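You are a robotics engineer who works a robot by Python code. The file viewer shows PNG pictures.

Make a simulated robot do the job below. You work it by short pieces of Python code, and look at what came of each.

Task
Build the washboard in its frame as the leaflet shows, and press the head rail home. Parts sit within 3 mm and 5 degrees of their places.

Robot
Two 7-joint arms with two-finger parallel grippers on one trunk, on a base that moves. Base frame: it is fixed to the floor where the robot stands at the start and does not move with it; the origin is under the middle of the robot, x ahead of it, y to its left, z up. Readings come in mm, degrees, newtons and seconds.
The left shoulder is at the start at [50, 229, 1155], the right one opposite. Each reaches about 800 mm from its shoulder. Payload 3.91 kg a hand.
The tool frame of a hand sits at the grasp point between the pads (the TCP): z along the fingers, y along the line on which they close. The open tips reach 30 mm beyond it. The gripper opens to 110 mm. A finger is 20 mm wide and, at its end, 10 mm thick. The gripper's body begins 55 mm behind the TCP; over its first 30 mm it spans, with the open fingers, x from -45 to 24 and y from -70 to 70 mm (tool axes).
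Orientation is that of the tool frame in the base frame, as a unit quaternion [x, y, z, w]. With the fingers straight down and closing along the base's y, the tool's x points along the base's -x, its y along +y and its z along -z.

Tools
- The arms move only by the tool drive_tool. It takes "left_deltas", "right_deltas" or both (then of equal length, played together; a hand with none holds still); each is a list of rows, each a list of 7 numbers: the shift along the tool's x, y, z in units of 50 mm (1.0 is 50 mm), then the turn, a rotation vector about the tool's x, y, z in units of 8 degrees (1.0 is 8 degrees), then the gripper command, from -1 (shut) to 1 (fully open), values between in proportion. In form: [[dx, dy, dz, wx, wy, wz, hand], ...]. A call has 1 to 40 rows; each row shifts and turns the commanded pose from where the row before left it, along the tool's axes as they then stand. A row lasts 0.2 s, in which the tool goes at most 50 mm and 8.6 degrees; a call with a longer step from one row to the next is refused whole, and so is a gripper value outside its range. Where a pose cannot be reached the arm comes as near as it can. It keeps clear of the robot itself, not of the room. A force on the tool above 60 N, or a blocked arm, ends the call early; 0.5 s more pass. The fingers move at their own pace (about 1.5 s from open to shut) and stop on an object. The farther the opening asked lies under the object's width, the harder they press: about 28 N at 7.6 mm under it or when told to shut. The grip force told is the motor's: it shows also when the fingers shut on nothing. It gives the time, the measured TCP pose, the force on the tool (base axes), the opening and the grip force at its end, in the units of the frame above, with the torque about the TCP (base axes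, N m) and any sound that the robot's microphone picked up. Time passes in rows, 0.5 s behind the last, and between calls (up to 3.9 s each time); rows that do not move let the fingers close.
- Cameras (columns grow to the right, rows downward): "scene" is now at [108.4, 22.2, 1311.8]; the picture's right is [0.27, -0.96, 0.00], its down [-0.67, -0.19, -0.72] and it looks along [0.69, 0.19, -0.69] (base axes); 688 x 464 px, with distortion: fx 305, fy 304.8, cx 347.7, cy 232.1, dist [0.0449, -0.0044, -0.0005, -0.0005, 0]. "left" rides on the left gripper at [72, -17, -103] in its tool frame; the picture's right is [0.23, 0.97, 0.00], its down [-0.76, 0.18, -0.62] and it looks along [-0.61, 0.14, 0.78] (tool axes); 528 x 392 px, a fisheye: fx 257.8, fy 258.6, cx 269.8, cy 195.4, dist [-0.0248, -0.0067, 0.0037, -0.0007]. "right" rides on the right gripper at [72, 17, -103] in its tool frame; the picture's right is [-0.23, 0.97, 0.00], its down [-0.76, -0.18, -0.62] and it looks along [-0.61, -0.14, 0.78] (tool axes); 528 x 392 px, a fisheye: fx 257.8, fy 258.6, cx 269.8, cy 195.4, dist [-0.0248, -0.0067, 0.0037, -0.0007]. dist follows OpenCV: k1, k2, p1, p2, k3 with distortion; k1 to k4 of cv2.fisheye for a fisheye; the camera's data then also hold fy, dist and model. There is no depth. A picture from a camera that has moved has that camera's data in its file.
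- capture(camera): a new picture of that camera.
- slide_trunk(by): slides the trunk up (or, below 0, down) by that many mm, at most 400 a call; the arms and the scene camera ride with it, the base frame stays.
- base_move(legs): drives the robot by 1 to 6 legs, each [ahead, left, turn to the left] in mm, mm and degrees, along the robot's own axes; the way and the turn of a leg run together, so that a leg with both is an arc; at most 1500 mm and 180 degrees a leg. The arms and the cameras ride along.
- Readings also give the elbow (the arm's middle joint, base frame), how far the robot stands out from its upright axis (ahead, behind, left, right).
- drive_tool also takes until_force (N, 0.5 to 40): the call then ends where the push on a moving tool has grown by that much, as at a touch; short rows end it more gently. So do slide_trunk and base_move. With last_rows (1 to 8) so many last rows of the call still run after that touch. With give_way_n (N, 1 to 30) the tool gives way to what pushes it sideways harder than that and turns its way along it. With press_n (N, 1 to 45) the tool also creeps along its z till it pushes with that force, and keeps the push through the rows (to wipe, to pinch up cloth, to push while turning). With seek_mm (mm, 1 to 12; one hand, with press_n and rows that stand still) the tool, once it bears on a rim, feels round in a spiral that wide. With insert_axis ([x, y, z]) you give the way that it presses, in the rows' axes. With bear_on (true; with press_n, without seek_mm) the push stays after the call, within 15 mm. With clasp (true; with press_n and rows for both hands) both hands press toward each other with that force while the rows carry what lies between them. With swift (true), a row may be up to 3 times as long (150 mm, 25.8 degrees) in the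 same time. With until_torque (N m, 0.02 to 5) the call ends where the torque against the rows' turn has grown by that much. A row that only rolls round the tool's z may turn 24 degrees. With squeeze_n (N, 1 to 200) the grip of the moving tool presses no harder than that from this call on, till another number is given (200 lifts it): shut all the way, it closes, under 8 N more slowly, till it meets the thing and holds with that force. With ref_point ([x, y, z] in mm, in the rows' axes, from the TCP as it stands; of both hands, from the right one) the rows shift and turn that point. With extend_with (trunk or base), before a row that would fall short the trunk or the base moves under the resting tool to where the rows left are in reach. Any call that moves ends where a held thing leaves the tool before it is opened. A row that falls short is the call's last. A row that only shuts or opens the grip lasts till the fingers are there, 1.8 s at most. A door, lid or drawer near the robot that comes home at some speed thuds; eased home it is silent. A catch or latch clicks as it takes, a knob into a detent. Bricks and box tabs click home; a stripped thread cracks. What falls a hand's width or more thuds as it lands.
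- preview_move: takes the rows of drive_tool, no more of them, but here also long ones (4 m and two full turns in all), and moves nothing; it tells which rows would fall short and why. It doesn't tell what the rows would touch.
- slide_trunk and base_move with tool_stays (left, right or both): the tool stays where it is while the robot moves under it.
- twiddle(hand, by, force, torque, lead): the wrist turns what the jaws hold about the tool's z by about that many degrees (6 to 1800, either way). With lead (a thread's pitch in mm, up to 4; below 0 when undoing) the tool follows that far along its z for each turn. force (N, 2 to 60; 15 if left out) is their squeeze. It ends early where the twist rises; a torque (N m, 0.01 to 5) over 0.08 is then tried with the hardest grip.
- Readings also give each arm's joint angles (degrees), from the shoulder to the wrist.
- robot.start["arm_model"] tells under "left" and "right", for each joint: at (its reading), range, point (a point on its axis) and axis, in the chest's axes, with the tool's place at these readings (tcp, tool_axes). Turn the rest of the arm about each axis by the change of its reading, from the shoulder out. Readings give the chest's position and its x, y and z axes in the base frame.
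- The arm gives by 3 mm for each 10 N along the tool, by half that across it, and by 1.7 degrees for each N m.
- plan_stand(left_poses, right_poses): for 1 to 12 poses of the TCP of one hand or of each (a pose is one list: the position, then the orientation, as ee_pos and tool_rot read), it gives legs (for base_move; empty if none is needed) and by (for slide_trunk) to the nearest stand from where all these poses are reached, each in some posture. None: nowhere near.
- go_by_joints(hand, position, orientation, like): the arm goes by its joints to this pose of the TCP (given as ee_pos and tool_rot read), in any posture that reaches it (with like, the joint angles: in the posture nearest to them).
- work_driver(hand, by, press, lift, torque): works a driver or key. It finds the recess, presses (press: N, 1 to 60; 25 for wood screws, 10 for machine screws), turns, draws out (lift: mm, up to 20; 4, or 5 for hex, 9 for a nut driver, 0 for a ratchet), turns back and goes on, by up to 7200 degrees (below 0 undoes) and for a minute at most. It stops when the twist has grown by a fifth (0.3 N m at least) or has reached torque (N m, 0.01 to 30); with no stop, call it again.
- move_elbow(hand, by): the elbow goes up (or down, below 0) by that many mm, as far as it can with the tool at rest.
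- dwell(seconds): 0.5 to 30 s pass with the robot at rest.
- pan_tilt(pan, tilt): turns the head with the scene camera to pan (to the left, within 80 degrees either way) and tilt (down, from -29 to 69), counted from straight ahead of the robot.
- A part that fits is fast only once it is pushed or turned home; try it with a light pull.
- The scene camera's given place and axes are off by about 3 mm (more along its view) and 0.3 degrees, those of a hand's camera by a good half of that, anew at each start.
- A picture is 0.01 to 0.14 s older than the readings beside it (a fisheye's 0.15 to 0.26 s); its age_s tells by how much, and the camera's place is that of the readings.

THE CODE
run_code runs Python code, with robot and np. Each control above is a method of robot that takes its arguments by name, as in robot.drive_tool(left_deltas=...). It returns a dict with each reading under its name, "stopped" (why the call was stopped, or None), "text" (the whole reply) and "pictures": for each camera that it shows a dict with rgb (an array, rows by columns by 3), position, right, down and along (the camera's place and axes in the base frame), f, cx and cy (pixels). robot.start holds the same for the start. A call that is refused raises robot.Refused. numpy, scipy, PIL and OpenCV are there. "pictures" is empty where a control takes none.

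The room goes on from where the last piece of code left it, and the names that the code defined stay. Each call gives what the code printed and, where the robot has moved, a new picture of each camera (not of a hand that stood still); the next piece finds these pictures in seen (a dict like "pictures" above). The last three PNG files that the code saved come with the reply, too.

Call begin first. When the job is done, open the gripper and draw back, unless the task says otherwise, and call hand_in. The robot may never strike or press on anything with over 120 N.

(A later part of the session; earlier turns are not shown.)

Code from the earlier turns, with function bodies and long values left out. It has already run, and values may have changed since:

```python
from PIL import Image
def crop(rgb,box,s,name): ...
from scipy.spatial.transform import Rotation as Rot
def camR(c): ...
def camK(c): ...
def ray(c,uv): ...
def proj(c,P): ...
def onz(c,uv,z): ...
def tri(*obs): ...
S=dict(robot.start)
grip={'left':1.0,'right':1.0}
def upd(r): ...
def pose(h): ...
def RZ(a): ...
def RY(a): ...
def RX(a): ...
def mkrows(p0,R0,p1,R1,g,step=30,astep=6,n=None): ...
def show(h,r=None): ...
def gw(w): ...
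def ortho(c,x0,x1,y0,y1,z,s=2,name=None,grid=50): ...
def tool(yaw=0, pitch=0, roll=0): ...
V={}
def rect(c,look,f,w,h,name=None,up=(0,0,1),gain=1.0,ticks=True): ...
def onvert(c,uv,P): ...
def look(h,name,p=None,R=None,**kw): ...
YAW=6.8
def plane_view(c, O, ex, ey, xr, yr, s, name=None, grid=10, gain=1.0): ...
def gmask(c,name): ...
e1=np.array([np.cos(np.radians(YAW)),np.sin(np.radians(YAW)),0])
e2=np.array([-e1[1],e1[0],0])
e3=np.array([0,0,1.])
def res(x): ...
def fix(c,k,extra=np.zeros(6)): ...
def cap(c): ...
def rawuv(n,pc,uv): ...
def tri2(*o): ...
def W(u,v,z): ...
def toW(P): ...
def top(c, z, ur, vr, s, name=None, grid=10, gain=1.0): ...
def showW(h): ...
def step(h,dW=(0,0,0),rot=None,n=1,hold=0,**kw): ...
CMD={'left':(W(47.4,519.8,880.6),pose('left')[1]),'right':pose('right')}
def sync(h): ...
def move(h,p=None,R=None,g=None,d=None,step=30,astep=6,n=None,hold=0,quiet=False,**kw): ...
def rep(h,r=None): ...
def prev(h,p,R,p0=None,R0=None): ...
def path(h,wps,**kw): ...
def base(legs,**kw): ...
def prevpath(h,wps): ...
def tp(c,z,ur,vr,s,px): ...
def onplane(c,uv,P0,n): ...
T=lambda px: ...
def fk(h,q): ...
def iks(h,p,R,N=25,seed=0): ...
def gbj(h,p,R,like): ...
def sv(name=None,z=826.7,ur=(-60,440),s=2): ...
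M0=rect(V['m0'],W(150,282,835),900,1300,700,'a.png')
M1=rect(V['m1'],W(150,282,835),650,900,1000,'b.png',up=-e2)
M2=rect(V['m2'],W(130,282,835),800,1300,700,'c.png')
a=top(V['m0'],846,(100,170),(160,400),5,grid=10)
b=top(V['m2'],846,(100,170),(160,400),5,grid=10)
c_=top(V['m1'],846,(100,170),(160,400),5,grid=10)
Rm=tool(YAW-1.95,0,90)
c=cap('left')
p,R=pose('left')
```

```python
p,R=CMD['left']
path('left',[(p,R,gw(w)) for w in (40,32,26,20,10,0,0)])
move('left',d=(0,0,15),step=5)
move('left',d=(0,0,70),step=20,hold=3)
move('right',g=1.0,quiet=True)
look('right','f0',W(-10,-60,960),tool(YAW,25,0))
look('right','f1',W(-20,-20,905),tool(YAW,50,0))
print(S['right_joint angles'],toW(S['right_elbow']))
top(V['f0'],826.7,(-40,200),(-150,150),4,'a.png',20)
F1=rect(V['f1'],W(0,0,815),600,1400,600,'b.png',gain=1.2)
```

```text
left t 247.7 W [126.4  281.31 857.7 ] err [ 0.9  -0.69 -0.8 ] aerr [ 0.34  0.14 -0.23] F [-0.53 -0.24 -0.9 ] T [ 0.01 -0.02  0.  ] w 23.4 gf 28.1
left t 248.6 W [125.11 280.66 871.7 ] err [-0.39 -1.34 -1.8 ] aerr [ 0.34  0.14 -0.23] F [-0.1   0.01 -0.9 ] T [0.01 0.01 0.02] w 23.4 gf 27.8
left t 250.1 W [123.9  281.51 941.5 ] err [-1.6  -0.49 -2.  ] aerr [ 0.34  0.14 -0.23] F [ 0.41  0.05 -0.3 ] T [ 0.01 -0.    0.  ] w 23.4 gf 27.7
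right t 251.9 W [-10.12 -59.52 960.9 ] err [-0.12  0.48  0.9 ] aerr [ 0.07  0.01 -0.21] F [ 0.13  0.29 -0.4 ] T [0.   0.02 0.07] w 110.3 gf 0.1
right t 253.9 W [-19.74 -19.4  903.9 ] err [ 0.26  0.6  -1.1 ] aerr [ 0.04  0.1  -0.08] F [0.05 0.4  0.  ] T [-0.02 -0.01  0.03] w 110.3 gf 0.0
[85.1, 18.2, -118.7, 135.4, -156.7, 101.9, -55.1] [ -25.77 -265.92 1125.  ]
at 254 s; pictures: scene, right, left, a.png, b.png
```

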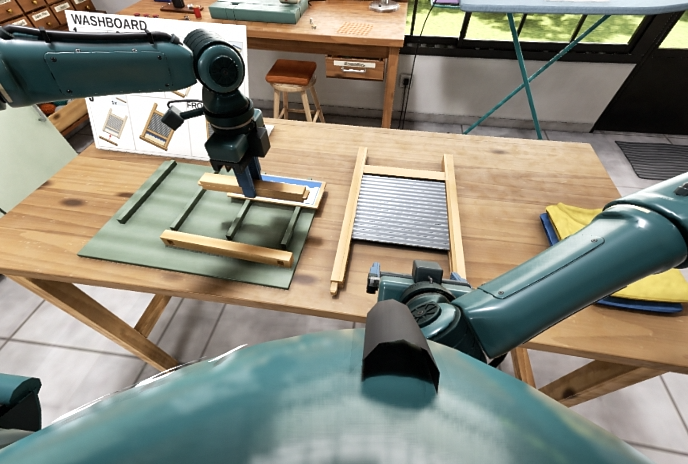

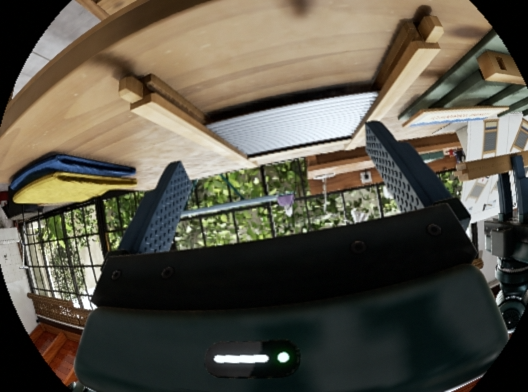

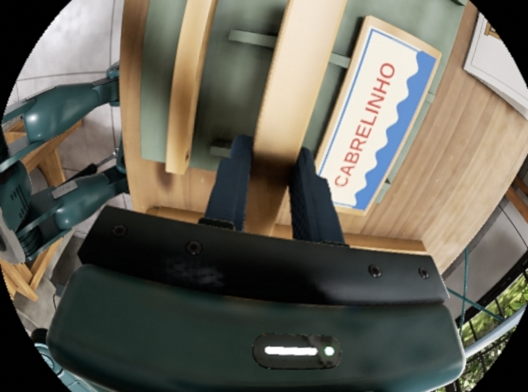

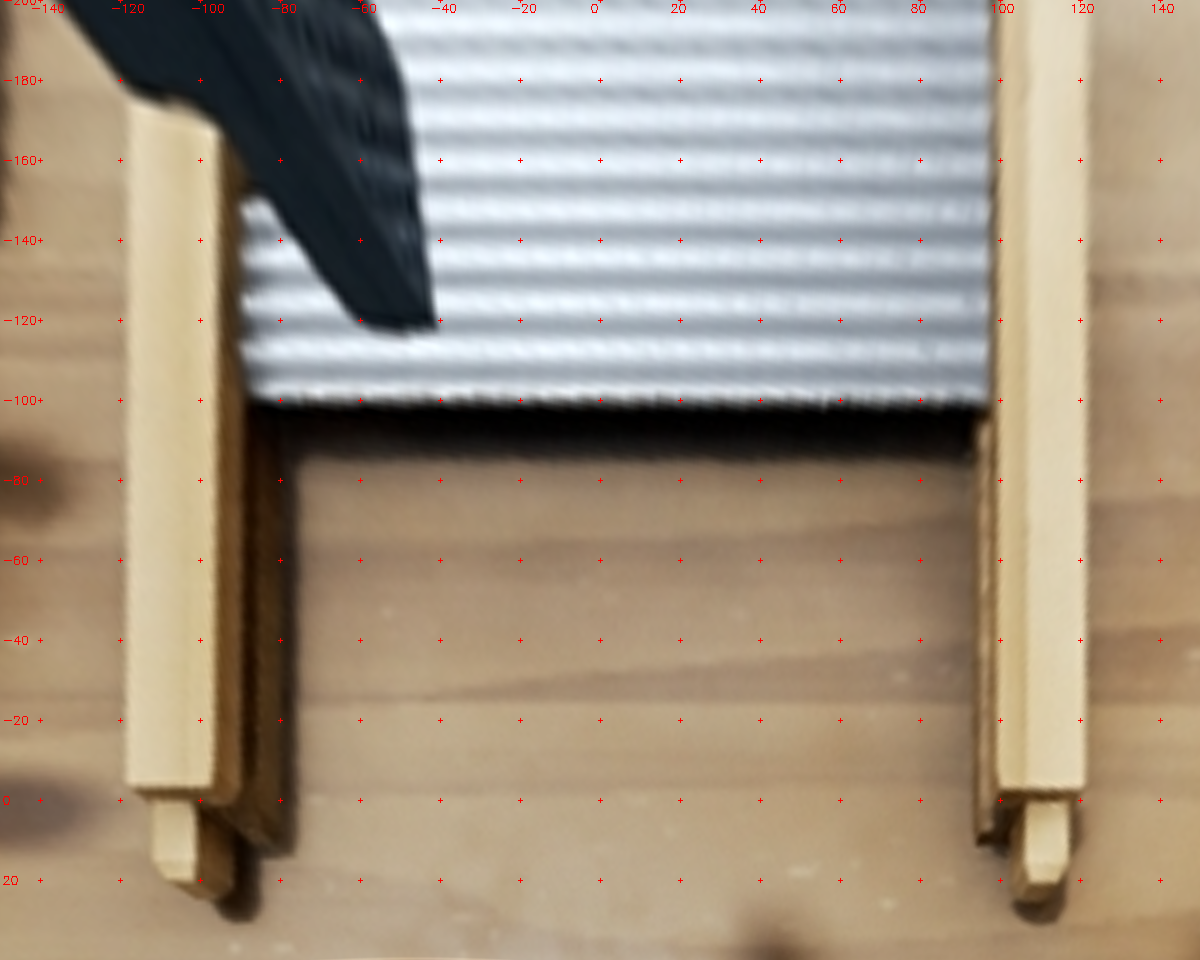

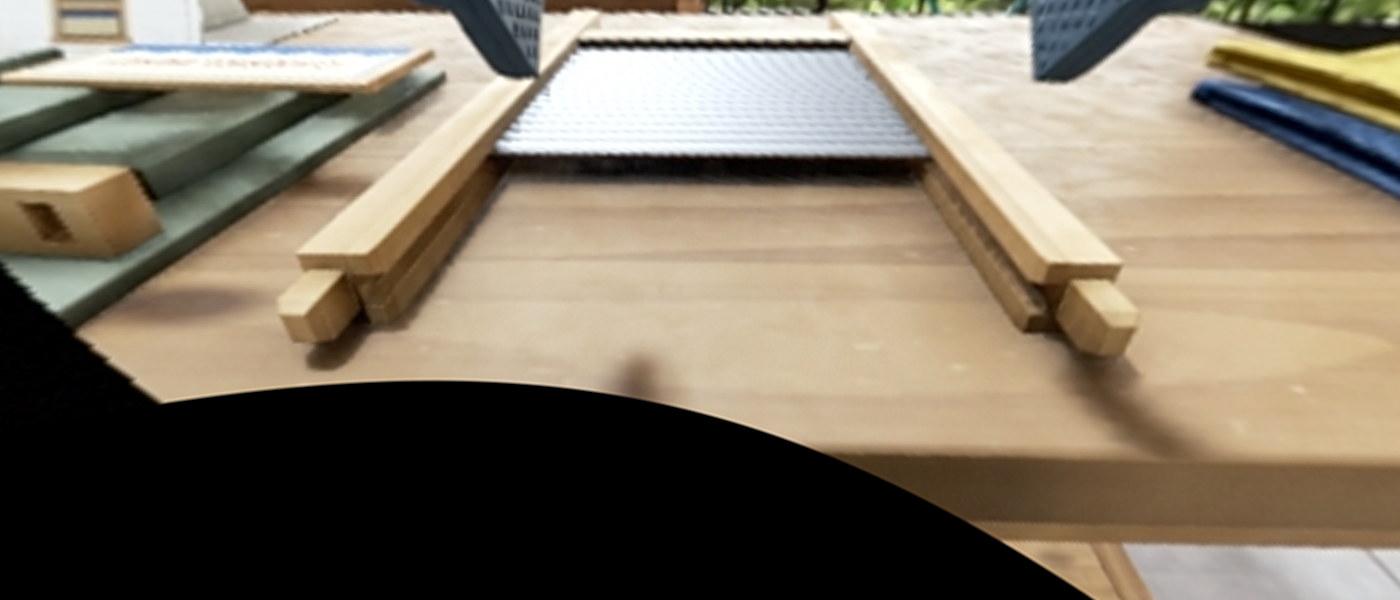

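```python
move('right',W(-20,-100,960),tool(YAW+30,45,0))
Robs=tool(YAW+70,48,0)
move('right',W(-10,-135,905),Robs)
print(S['right_joint angles'],toW(S['right_elbow']))
Rm=tool(YAW-0.2,0,90)
prevpath('left',[(W(-42,-1,940),Rm),(W(-42,-1,838),Rm),(W(60,-1,838),Rm)])
move('left',W(-42,-1,940),Rm)
move('left',W(-42,-1,848),Rm,step=12)
move('left',W(-42,-1,838),Rm,step=3,until_force=3)
print(S['left_joint angles'],toW(S['left_elbow']))
look('right','g0'); V['g0l']=cap('left')
G0=rect(V['g0'],W(-15,-40,815),1000,1300,800,'b.png',gain=1.2)
G0l=rect(V['g0l'],W(-20,70,815),700,900,800,'a.png',up=-e2,gain=1.2)
```

```text
right t 255.3 W [-20.16 -49.96 926.  ] err [0. 0. 0.] aerr [0. 0. 0.] F [ 0.11  0.09 -0.2 ] T [-0.02  0.    0.01] w 110.3 gf 0.1
   > right hand out of reach, approached as far as the arm can: row 3 (row 3: joint 4 at its end (1 is at the shoulder); short by 13.0 mm and 4.0 degrees)
right t 255.7 W [-18.09 -51.22 925.2 ] err [0. 0. 0.] aerr [0. 0. 0.] F [ 0.12 -0.72 -0.4 ] T [-0.02  0.01 -0.01] w 110.3 gf 0.1
   > right hand out of reach, approached as far as the arm can: row 1 (row 1: joint 4 at its end (1 is at the shoulder); short by 8.0 mm and 5.0 degrees)
[94.3, 31.5, -124.2, 143.8, -160.9, 86.0, -65.5] [ -49.56 -336.2  1169.2 ]
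14 left hand would fall short: row 11 (row 11: the arm would meet the other arm; short by 21.0 mm and 0.0 degrees; another posture of the arm reaches the last pose; with extend_with the robot looks for a place from which the rows are in reach)
left t 258.5 W [-15.34  12.4  940.4 ] err [0. 0. 0.] aerr [0. 0. 0.] F [ 2.97  2.06 -0.7 ] T [ 0.01 -0.09 -0.01] w 23.4 gf 27.9
   > stops so far: 1, the hardest at 63 N
   > stopped in row 11 (left hand): the force on the tool passed its limit at 63 N (the readings are from after the stop) (hand on the other arm); the commanded pose is now the measured one
left t 260.4 W [-25.9    1.58 907.1 ] err [0. 0. 0.] aerr [0. 0. 0.] F [0.57 1.44 4.7 ] T [ 0.02  0.07 -0.04] w 23.4 gf 27.8
   > stops so far: 2, the hardest at 63 N
   > stopped in row 8 (right hand): the force on the tool passed its limit at 62 N (the readings are from after the stop) (hand on the other arm); the commanded pose is now the measured one
left t 261.4 W [-25.88   0.87 905.2 ] err [ 0.44 -0.64 -0.08] aerr [-0.09  0.05  0.03] F [ 0.56 -0.37  1.  ] T [-0.04 -0.02  0.01] w 23.4 gf 28.0
   > stops so far: 2, the hardest at 63 N
   > stopped in row 2 (left hand): the force on the tool changed by as much as was asked (hand on the other arm); the commanded pose now lies on the row's line, as far along as the tool got
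[89.2, 8.4, -103.2, 104.4, 84.3, -77.0, 7.7] [ -17.8   294.98 1162.2 ]
at 262 s; hardest force stop 63 N; pictures: scene, right, left, b.png, a.png
```

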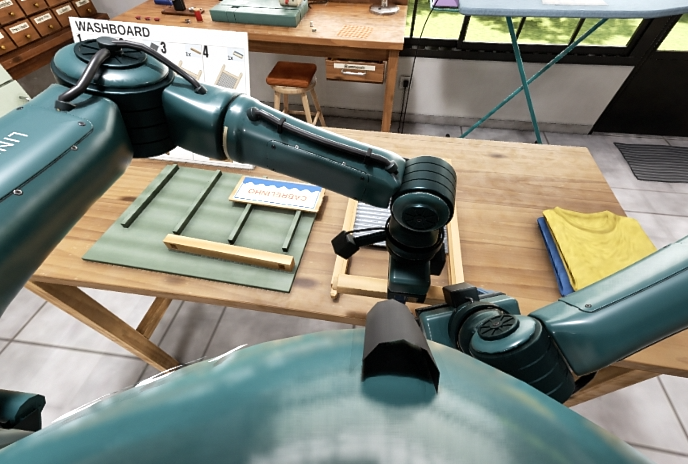

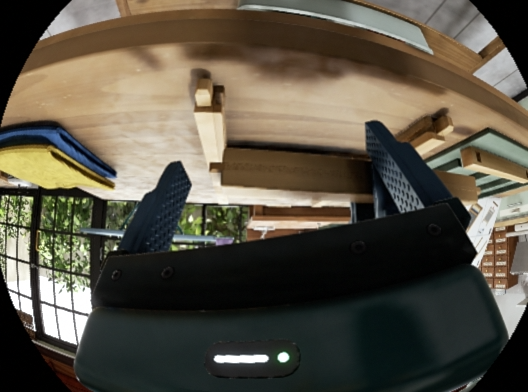

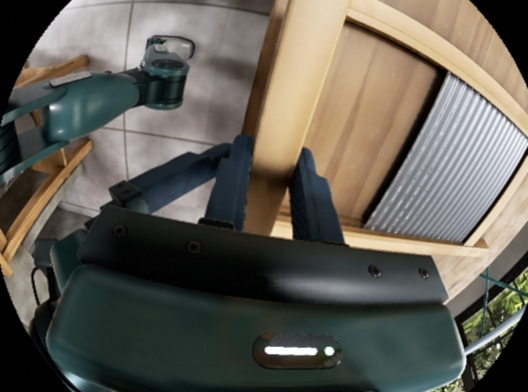

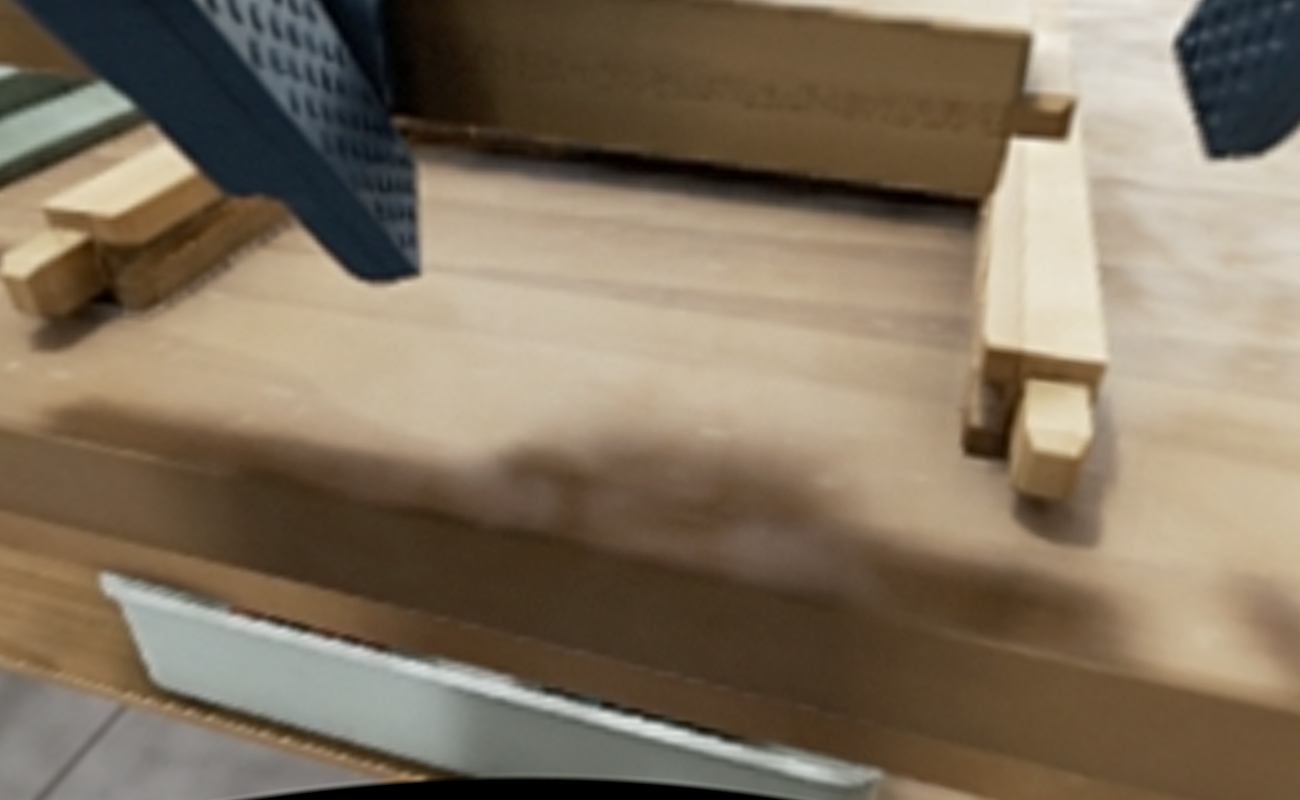

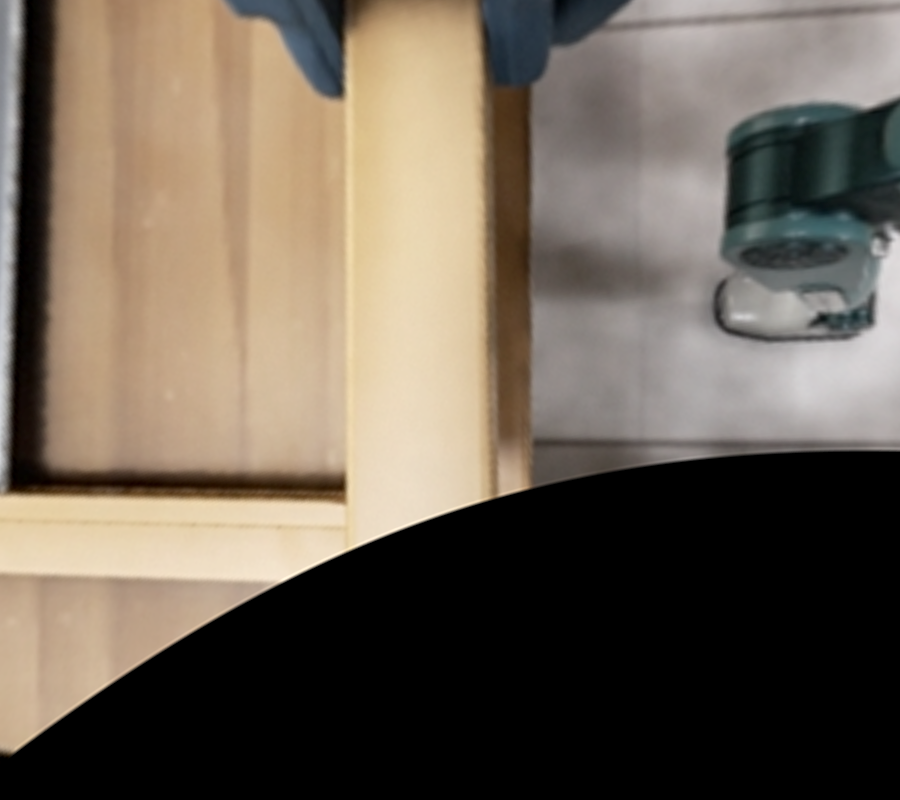

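```python
class Halt(Exception): pass
_move=move
def move(h,p=None,R=None,g=None,d=None,step=30,astep=6,n=None,hold=0,quiet=False,touch=False,**kw):
    p0,R0=CMD[h]; pp=p0.copy() if p is None else np.array(p,float)
    if d is not None: pp=pp+d[0]*e1+d[1]*e2+d[2]*e3
    RR=R0 if R is None else R
    rows=mkrows(p0,R0,pp,RR,grip[h],step,astep,n)
    if len(rows)>40: rows=mkrows(p0,R0,pp,RR,grip[h],n=40)
    t=robot.preview_move(**{h+'_deltas':rows})['text']
    if 'every row is in reach' not in t: raise Halt('preview: '+t)
    r=_move(h,pp,RR,g,None,step,astep,n,hold,quiet,**kw)
    if 'out of reach' in r['text'] or (r['stopped'] and not (touch and 'as much as was asked' in r['text'])): raise Halt(r['stopped'] or 'fell short')
    return r
sync('left');sync('right'); rep('right'); showW('right'); showW('left')
_move('left',d=(15,10,25),step=5,until_force=6)
rep('right')
```

```text
right t 262.0 W [-45.69 -68.17 892.  ] err [0. 0. 0.] aerr [0. 0. 0.] F [-0.45  0.46 -0.9 ] T [-0.09  0.03  0.03] w 110.3 gf 0.1
  W [-45.69 -68.17 892.  ] x [-0.7123, -0.33, -0.6194] z [0.6305, 0.0868, -0.7713] J [91.6, 30.1, -129.3, 142.7, -158.2, 84.7, -72.6] elb [518.9, -362.9, 1164.3]
  W [-25.66   1.05 905.3 ] x [-0.0185, 0.9998, -0.0089] z [0.0265, -0.0084, -0.9996] J [89.2, 8.5, -103.2, 104.4, 84.3, -77.0, 7.7] elb [475.2, 261.4, 1162.2]
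left t 263.9 W [-10.15  11.99 931.9 ] err [0.5  0.94 1.6 ] aerr [ 0.01  0.16 -0.  ] F [-0.12 -0.19 -0.6 ] T [-0.02  0.01 -0.02] w 23.4 gf 27.8
   > stops so far: 2, the hardest at 63 N
right t 263.9 W [-45.73 -68.47 892.2 ] err [-0.04 -0.3   0.2 ] aerr [ 0.05 -0.11 -0.11] F [ 0.04 -0.51 -0.3 ] T [0.   0.01 0.03] w 110.3 gf 0.1
at 264 s; pictures: scene, left
```

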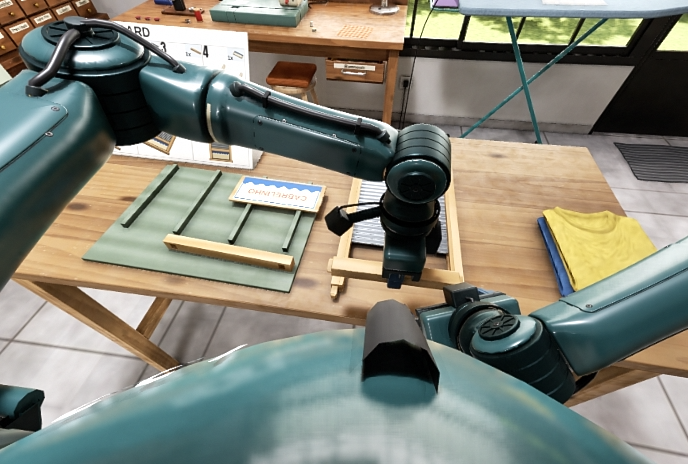

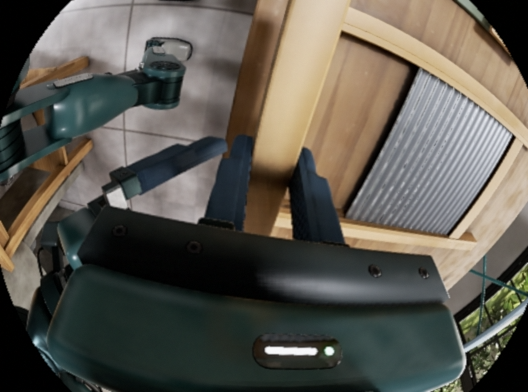

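```python
move('left',W(40,60,965),step=10,until_force=8)
move('left',W(60,260,970),Rm,step=25)
move('right',W(20,-90,930),tool(YAW+10,25,0),step=15)
move('right',W(40,-260,960),tool(YAW+20,15,0))
print(S['right_joint angles'],toW(S['right_elbow']))
for p,R in [(W(0,-170,905),tool(YAW+70,45,0)),(W(0,-170,905),tool(YAW+60,35,0)),(W(10,-170,910),tool(YAW+80,45,0))]: prev('right',p,R)
```

```text
left t 267.4 W [ 40.78  61.6  966.1 ] err [0.78 1.6  1.1 ] aerr [0. 0. 0.] F [-0.37 -0.56  0.2 ] T [ 0.02 -0.03  0.  ] w 23.4 gf 27.9
   > stops so far: 2, the hardest at 63 N
left t 269.6 W [ 62.04 260.99 970.9 ] err [2.04 0.99 0.9 ] aerr [ 0.37 -0.59  0.37] F [ 0.71 -0.79 -1.7 ] T [-0.02  0.01  0.02] w 23.4 gf 28.4
   > stops so far: 2, the hardest at 63 N
right t 271.2 W [ 21.2  -89.94 930.8 ] err [1.2  0.06 0.8 ] aerr [ 0.17  0.02 -0.04] F [ 0.14 -0.52  0.5 ] T [-0.01  0.02  0.02] w 110.3 gf 0.0
   > stops so far: 2, the hardest at 63 N
right t 272.8 W [  39.44 -261.31  960.1 ] err [-0.56 -1.31  0.1 ] aerr [ 0.32 -0.09  0.07] F [-0.47 -0.55  0.2 ] T [ 0.02  0.01 -0.03] w 110.3 gf 0.0
   > stops so far: 2, the hardest at 63 N
[116.3, 73.3, -122.2, 122.0, -94.5, 66.7, -151.3] [-223.26 -479.64 1193.1 ]
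right hand would fall short: row 4, 5, 6, 7, 8 (row 4: joint 3, 7 at its end (1 is at the shoulder); short by 7.0 mm and 4.0 degrees; another posture of the arm reaches the last pose; with extend_with the robot looks for a place from which the rows are in reach)
right hand would fall short: row 5, 6 (row 5: joint 7 at its end (1 is at the shoulder); short by 16.0 mm and 6.0 degrees; another posture of the arm reaches the last pose; with extend_with the robot looks for a place from which the rows are in reach)
right hand would fall short: row 4, 5, 6, 7, 8, 9 (row 4: joint 7 at its end (1 is at the shoulder); short by 9.0 mm and 7.0 degrees; another posture of the arm reaches the last pose; with extend_with the robot looks for a place from which the rows are in reach)
at 273 s; pictures: scene, right, left
```

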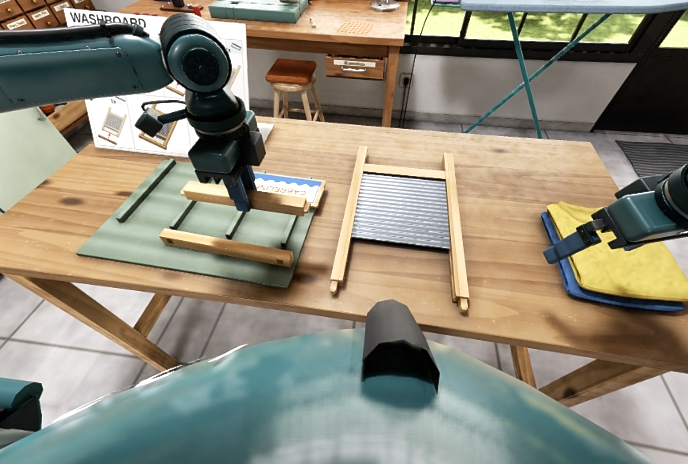

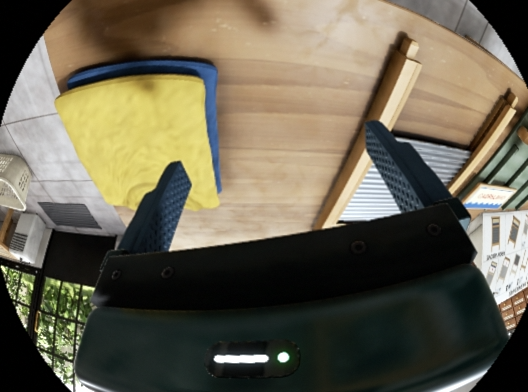

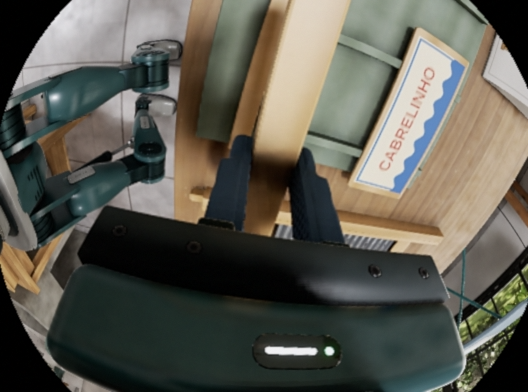

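```python
Robs=tool(YAW+70,45,0)
for p,R in [(W(0,-170,905),Robs),(W(10,-170,960),tool(YAW+70,25,0))]:
    print(toW(p)); o=iks('right',p,R,16)
```

```text
[   0. -170.  905.]
  margin 20 [ -0.  43.   1. 124.  79. -81. -41.] elbow [-305. -399.  927.]
  margin 20 [  9.  69. -23. 124.  92. -53. -38.] elbow [-288. -475. 1041.]
  margin 20 [ 47.  80. -67. 124. -79.  39. 139.] elbow [-265. -490. 1110.]
  margin 16 [ -45.  131.    3.  124. -142.  -15. -140.] elbow [-165. -420. 1287.]
  margin 0 [118. -14. 147. 124. 101.  79.   9.] elbow [ -51. -122. 1284.]
[  10. -170.  960.]
  margin 18 [ 50.  67. -49. 126.  87. -77. -18.] elbow [-213. -468. 1077.]
  margin 9 [ 53.  68. -53. 126. -92.  76. 163.] elbow [-212. -470. 1086.]
at 273 s; pictures: none, as the robot has not moved
```

```python
move('right',W(40,-330,1040),tool(YAW+15,15,0))
gbj('right',W(40,-300,1040),tool(YAW+50,20,0),[60,70,-50,115,85,-75,0])
```

```text
right t 274.0 W [  38.83 -328.91 1042.2 ] err [-1.17  1.09  2.2 ] aerr [ 0.16  0.15 -0.15] F [-0.77 -0.51 -0.5 ] T [-0.02  0.01  0.  ] w 110.3 gf 0.1
   > stops so far: 2, the hardest at 63 N
right t 278.9 W [  39.71 -300.41 1040.8 ] err [-0.29 -0.41  0.8 ] aerr [ 0.19 -0.08  0.09] F [ 1.19 -0.14  0.5 ] T [-0.   -0.01  0.02] w 110.3 gf 0.0
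   > stops so far: 2, the hardest at 63 N
[67.3, 79.7, -51.4, 113.5, 98.6, -87.0, -16.2] [-253.94 -490.28 1130.3 ]
at 279 s; pictures: scene, right
```

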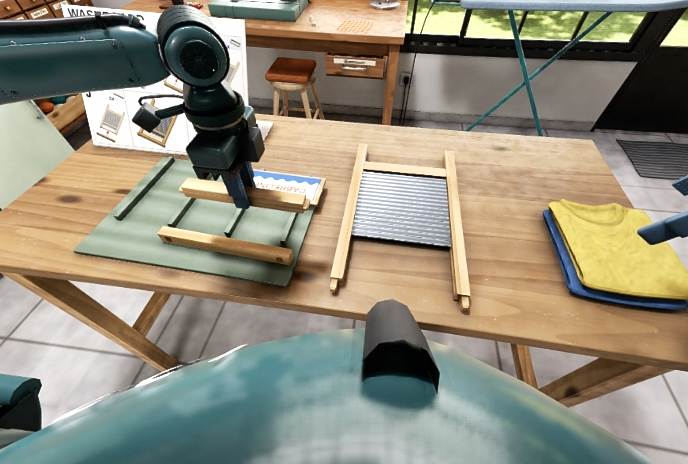

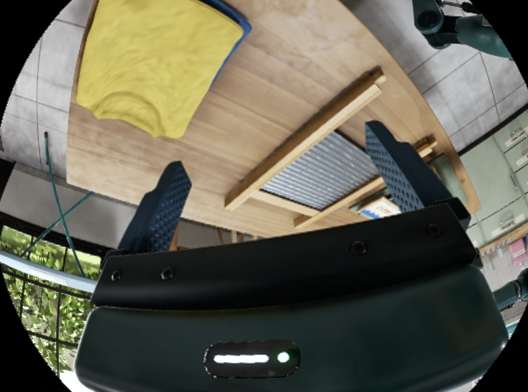

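```python
prev('right',W(10,-175,910),Robs); print(S['right_joint angles'],toW(S['right_elbow']))
```

```text
every row is in reach
[67.3, 79.7, -51.4, 113.5, 98.6, -87.0, -16.2] [-253.94 -490.28 1130.3 ]
at 279 s; pictures: scene
```

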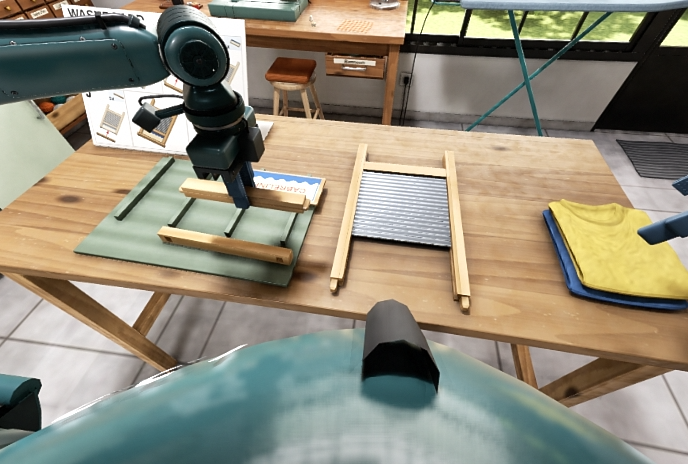

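```python
LOG={'left':[],'right':[]}
_rep=rep
def rep(h,r=None):
    p,R=pose(h); LOG[h].append(np.r_[p-CMD[h][0],np.degrees((R*CMD[h][1].inv()).as_rotvec())])
    if r is not None: r=dict(r); r['text']='\n'.join(l for l in r['text'].split('\n') if not l.startswith('stops so far'))
    _rep(h,r)
def rezero(h,n):
    m=np.mean(LOG[h][-n:],0); CMD[h]=(CMD[h][0]+m[:3],Rot.from_rotvec(np.radians(m[3:]))*CMD[h][1]); print('rezero',m); LOG[h]=[]
move('right',W(10,-190,910),Robs)
move('left',W(20,150,950),Rm)
move('left',W(-20,40,930),Rm,step=20)
move('left',W(-45,0,910),Rm,step=8,until_force=5)
move('left',W(-45,0,880),Rm,step=5,until_force=5)
move('left',W(-45,0,860),Rm,step=5,until_force=5)
rezero('left',5)
move('left',W(-42,-1,840),Rm,step=3,until_force=4)
look('right','g0'); V['g0l']=cap('left')
G0=rect(V['g0'],W(-15,-60,815),1400,1300,800,'b.png',gain=1.2)
G0l=rect(V['g0l'],W(-20,70,815),700,900,800,'a.png',up=-e2,gain=1.2)
```

```text
right t 280.6 W [   8.99 -188.99  908.4 ] err [-1.01  1.01 -1.6 ] aerr [ 0.15  0.06 -0.39] F [ 1.09  0.68 -1.3 ] T [-0.01  0.03 -0.01] w 110.3 gf 0.1
left t 281.9 W [ 22.67 153.8  949.4 ] err [ 2.67  3.8  -0.6 ] aerr [ 0.24 -0.1  -0.11] F [ 0.07  0.6  -0.6 ] T [-0.02 -0.03 -0.01] w 23.4 gf 28.2
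left t 283.5 W [-17.57  41.87 931.3 ] err [2.43 1.87 1.3 ] aerr [ 0.24 -0.1  -0.11] F [-0.04  0.51 -1.2 ] T [-0.03 -0.03  0.  ] w 23.4 gf 28.1
left t 285.9 W [-43.2    2.53 910.4 ] err [1.8  2.53 0.4 ] aerr [ 0.24 -0.1  -0.11] F [ 0.58 -0.17 -0.8 ] T [-0.04 -0.02  0.02] w 23.4 gf 27.8
left t 287.5 W [-43.96   2.12 879.9 ] err [ 1.04  2.12 -0.1 ] aerr [ 0.24 -0.1  -0.11] F [-0.81  0.8  -0.5 ] T [ 0.03 -0.02  0.02] w 23.4 gf 28.0
left t 288.8 W [-44.11   0.83 859.9 ] err [ 0.89  0.83 -0.1 ] aerr [ 0.24 -0.1  -0.11] F [ 0.7  -0.08 -1.2 ] T [-0.01  0.03  0.01] w 23.4 gf 28.4
rezero [ 1.49  2.42  0.18  0.25 -0.07 -0.11]
left t 290.5 W [-39.23  -1.26 840.9 ] err [ 2.77 -0.26  0.9 ] aerr [ 0.24 -0.1  -0.11] F [-0.31 -0.06 -1.  ] T [0.02 0.01 0.  ] w 23.4 gf 28.0
at 291 s; pictures: scene, right, left, b.png, a.png
```

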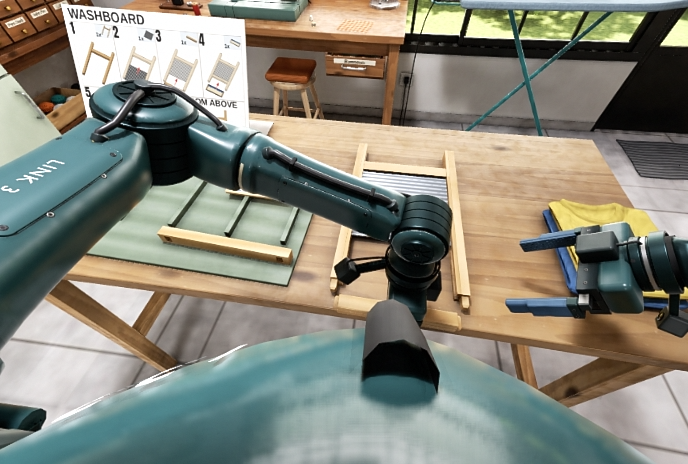

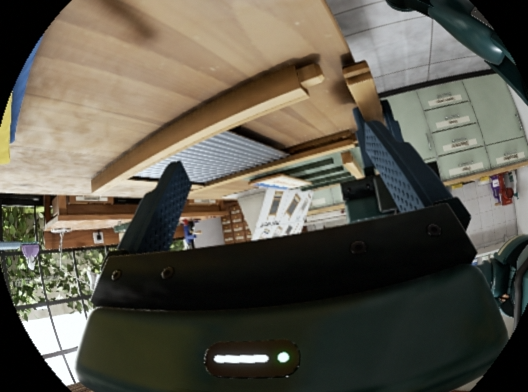

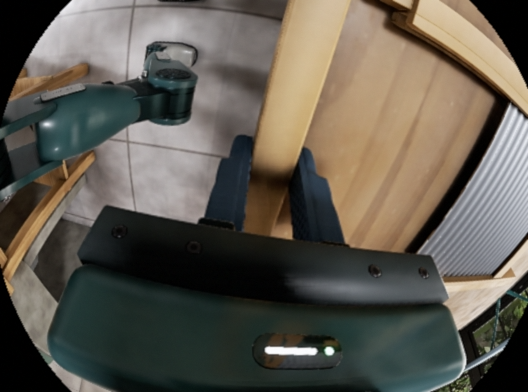

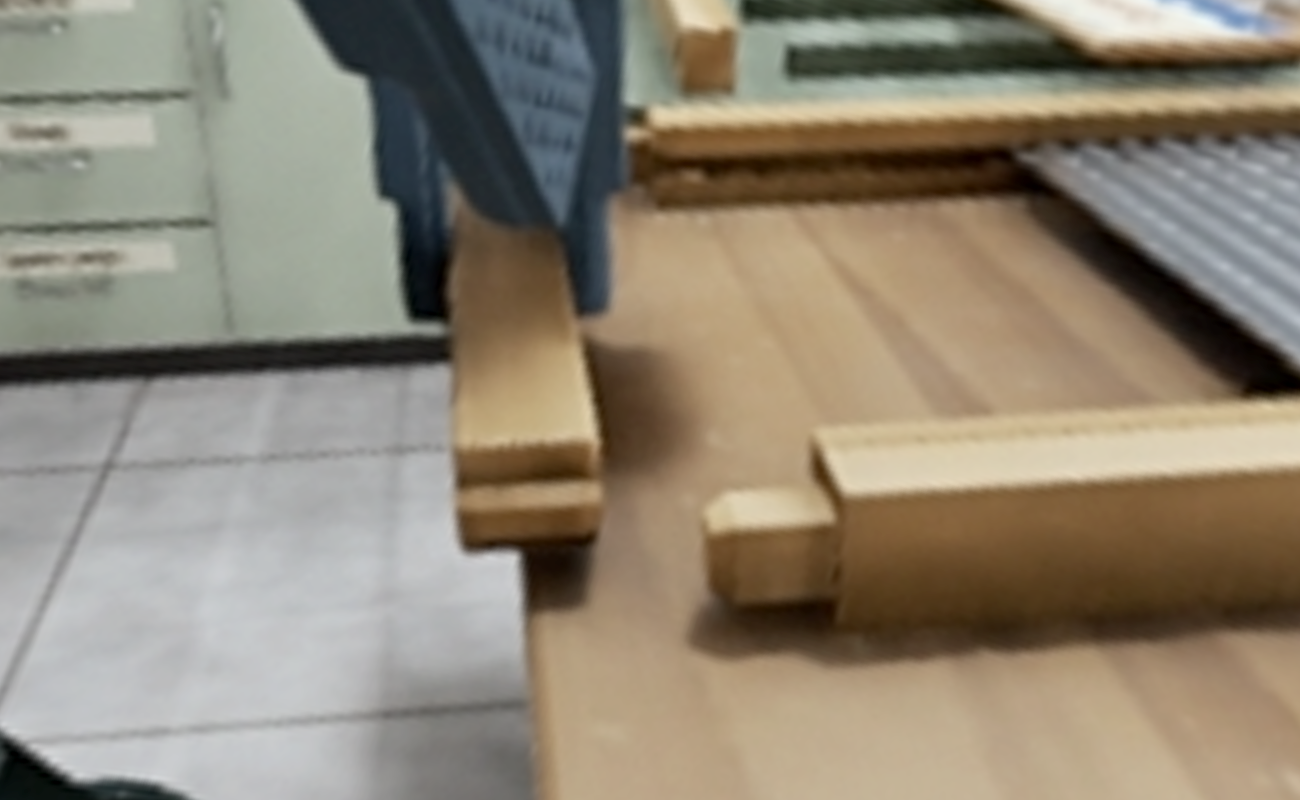

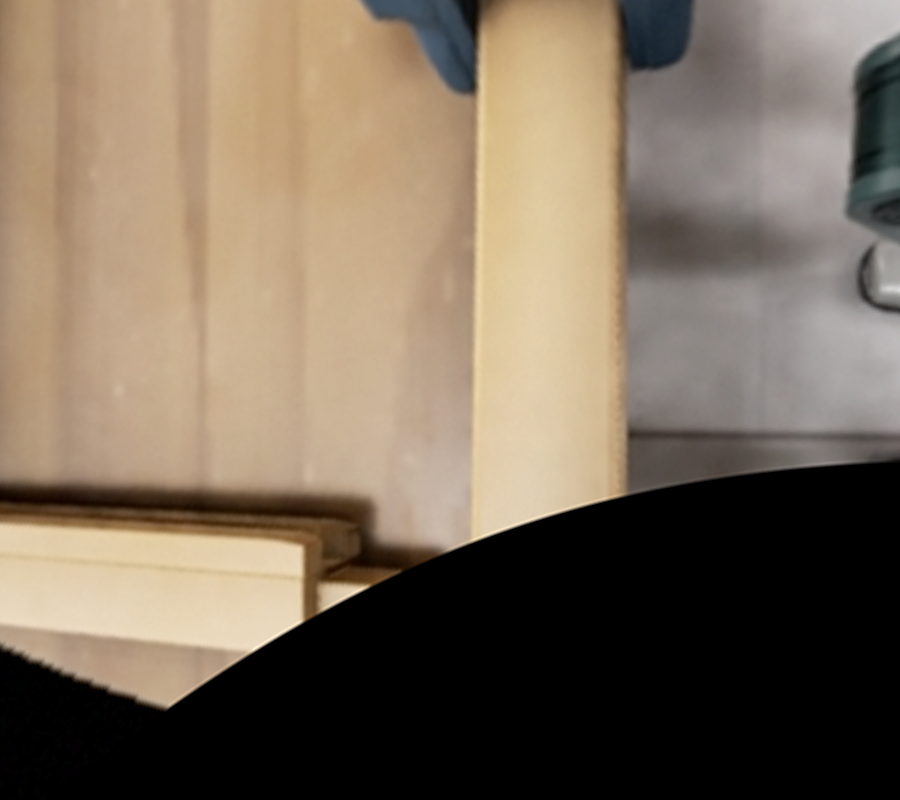

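```python
look('right','g1',W(-5,-150,965),tool(YAW+75,24,0))
top(V['g1'],826,(-80,80),(-150,150),4.5,'a.png',10)
G1=rect(V['g1'],W(-20,-100,815),1600,1000,800,'b.png',gain=1.2)
print(toW(V['g1']['position']),toW(V['g0']['position']))
```

```text
right t 292.4 W [  -5.32 -149.32  963.3 ] err [-0.32  0.68 -1.7 ] aerr [ 0.12 -0.15 -0.2 ] F [0.17 0.58 0.1 ] T [-0.04 -0.02  0.02] w 110.3 gf 0.2
[ -48.71 -248.62 1028.09] [ -47.26 -300.45  932.29]
at 293 s; pictures: scene, right, a.png, b.png
```

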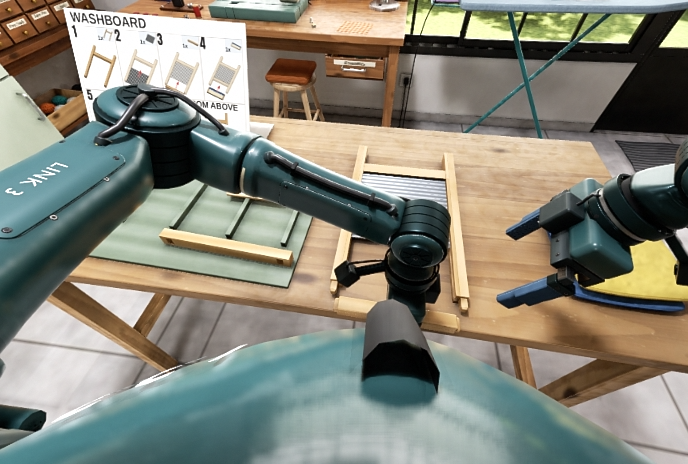

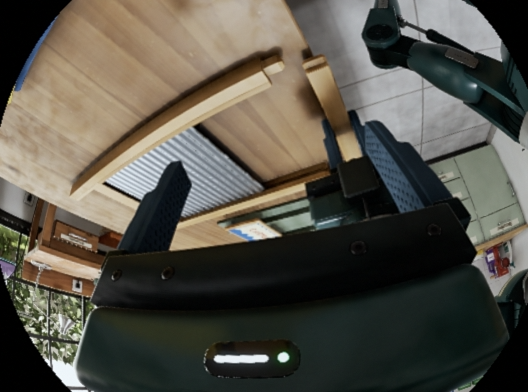

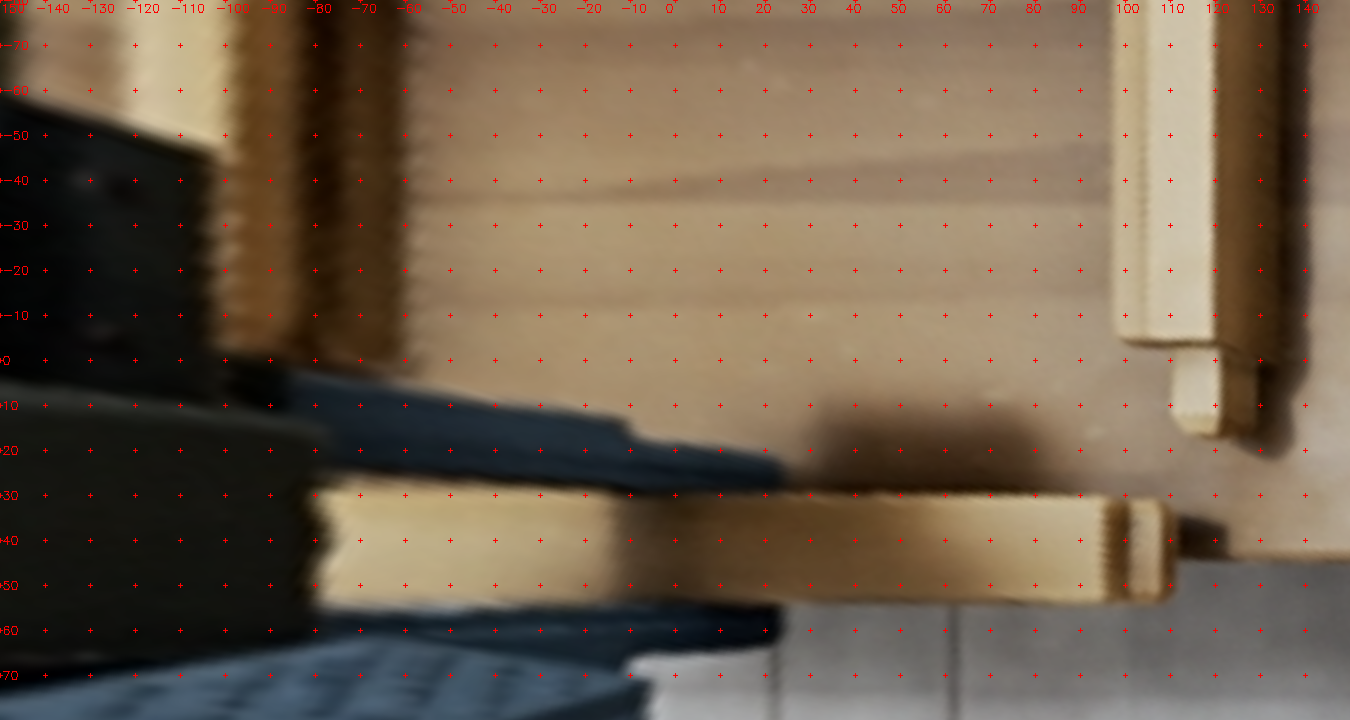

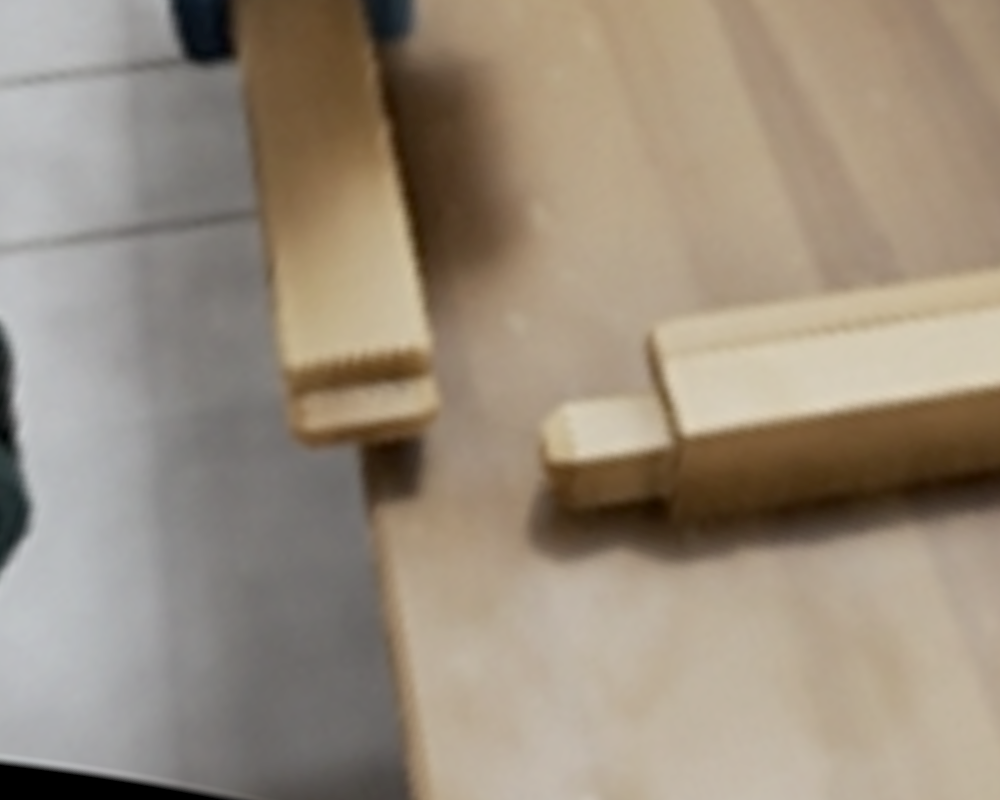

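```python
for n,a,b in [('rail far top',(598,438),(429,347)),('rail near top',(455,446),(282,371)),('ten top mid',(530,507),(365,420)),('ten bot mid',(530,533),(366,436)),('RO',(842,499),(683,440)),('RI',(813,431),(650,329)),('RObot',(836,624),(670,523))]:
    P,e=tri((G0,a),(G1,b)); print(n,toW(P),e)
# rail in left camera, in tool planes
p,R=pose('left'); c=V['g0l']
a=plane_view(c,p+R.apply([0,0,13]),R.apply([1,0,0]),R.apply([0,1,0]),(-40,100),(-25,25),8)
Image.fromarray(a).save('a.png')
s=cap('scene'); top(s,826,(-80,60),(-150,150),4,'b.png',10);
```

```text
rail far top [-29.5  -95.31 825.8 ] [6.5, 6.8]
rail near top [-52.94 -95.88 826.25] [6.6, 6.9]
ten top mid [ -41.29 -101.09  816.89] [6.0, 6.1]
ten bot mid [ -41.44 -100.63  811.67] [5.8, 5.9]
RO [   5.48 -120.26  825.73] [6.3, 6.3]
RI [  5.75 -99.2  826.67] [7.4, 7.6]
RObot [   5.2  -121.84  803.91] [7.5, 7.3]
at 293 s; pictures: a.png, b.png
```

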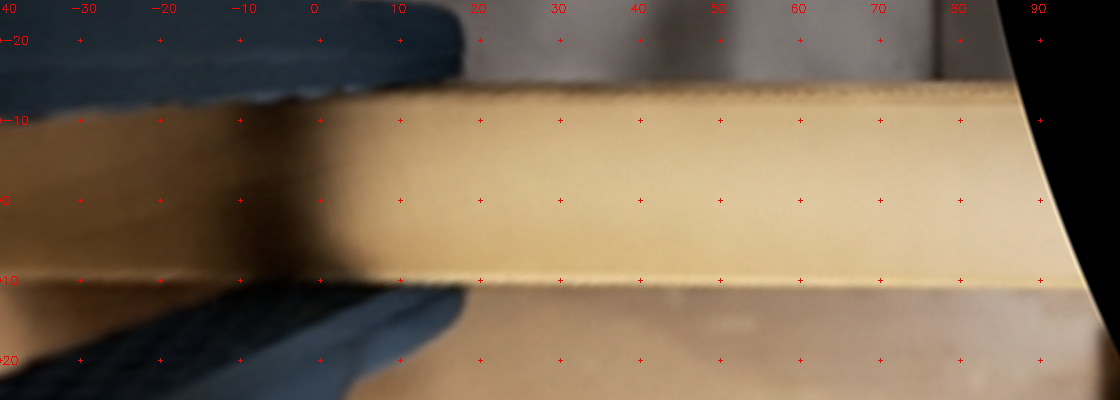

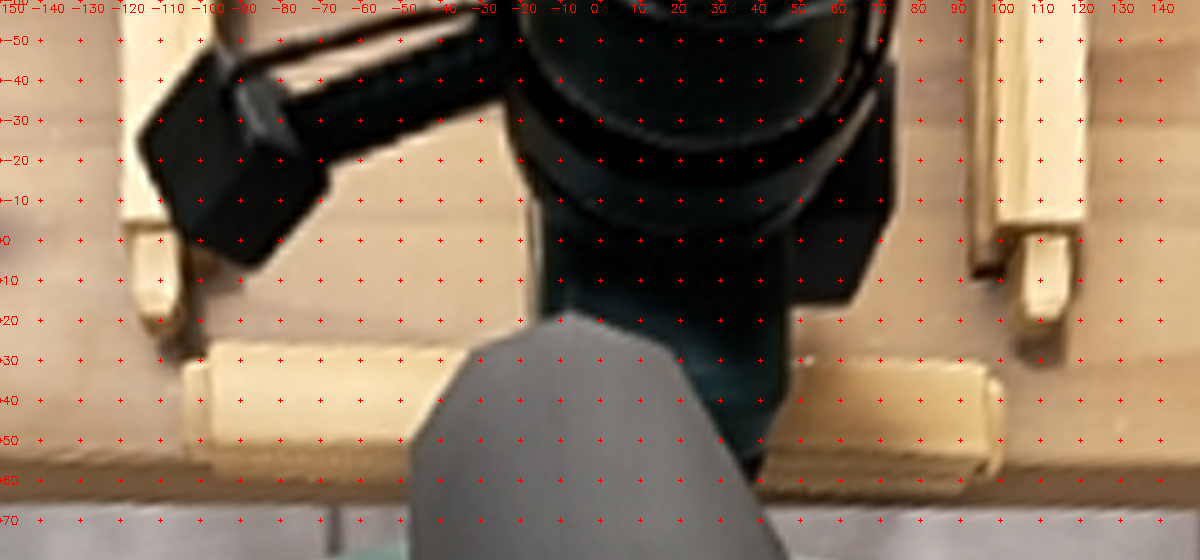

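```python
from scipy.ndimage import gaussian_filter1d
def edges(c,Oo,ex,ey,xs,yr,half=3,s=10):
    out=[]
    for x in xs:
        im=plane_view(c,Oo,ex,ey,(x-half,x+half),yr,s,grid=0).astype(float).mean(1)
        g=np.linalg.norm(gaussian_filter1d(im,3,axis=0,order=1),axis=1); y=yr[0]+np.arange(len(g))/s
        pk=[i for i in range(1,len(g)-1) if g[i]>g[i-1] and g[i]>=g[i+1] and g[i]>0.15*g.max()]
        out.append([(round(y[i],1),int(g[i]*10)) for i in pk]); print(x,[(float(a),b) for a,b in out[-1]])
    return out
c=V['g0l']; p,R=pose('left')
e=edges(c,p+R.apply([0,0,13]),R.apply([1,0,0]),R.apply([0,1,0]),[-25,0,25,40,55,70,80],(-20,16))
```

```text
-25 [(-11.4, 30), (8.6, 27), (10.1, 64), (15.4, 16)]
0 [(-19.1, 13), (-17.5, 9), (-14.2, 19), (-13.0, 28), (-11.9, 19), (-8.8, 9), (4.3, 8), (5.9, 14), (7.4, 13), (10.1, 40), (11.8, 7), (15.3, 29)]
25 [(-14.9, 52), (-13.3, 79), (9.0, 31), (10.4, 111)]
40 [(-13.2, 82), (9.2, 25), (10.5, 106)]
55 [(-14.9, 34), (-13.3, 61), (-12.1, 34), (9.4, 25), (10.7, 100)]
70 [(-13.5, 49), (-11.9, 28), (9.6, 15), (10.8, 88)]
80 [(-14.8, 118), (-11.9, 33), (10.9, 59)]
at 293 s; pictures: none, as the robot has not moved
```

```python
move('right',W(-20,-175,915),tool(YAW+70,42,0))
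move('left',W(-32.5,-2,840),Rm,step=3,until_force=3)
move('left',d=(0,0,-16),step=1,until_force=2.5,touch=True)
upd(robot.dwell(seconds=0.7)); rep('left')
look('right','g2'); G2=rect(V['g2'],W(-15,-60,815),1400,1300,800,'b.png',gain=1.2)
```

```text
right t 294.2 W [ -20.75 -175.68  917.3 ] err [-0.75 -0.68  2.3 ] aerr [-0.14 -0.04 -0.22] F [0.12 0.19 1.2 ] T [-0.02  0.    0.01] w 110.3 gf 0.1
left t 295.5 W [-32.39  -2.18 839.9 ] err [ 0.11 -0.18 -0.1 ] aerr [ 0.24 -0.1  -0.11] F [ 0.4  -0.05 -0.1 ] T [-0.02  0.   -0.01] w 23.4 gf 27.9
left t 297.4 W [-33.06  -2.8  836.4 ] err [-0.56 -0.8   0.  ] aerr [-0.01 -0.16  0.05] F [-1.12  0.74 -0.9 ] T [0.05 0.   0.  ] w 23.4 gf 28.1
   > stopped in row 7 (left hand): the force on the tool changed by as much as was asked; the commanded pose now lies on the row's line, as far along as the tool got
left t 298.1 W [-32.89  -3.03 836.6 ] err [-0.39 -1.03  0.2 ] aerr [-0.01 -0.16  0.05] F [-0.06  0.31  0.2 ] T [-0.   -0.03  0.01] w 23.4 gf 28.4
at 299 s; pictures: scene, right, left, b.png
```

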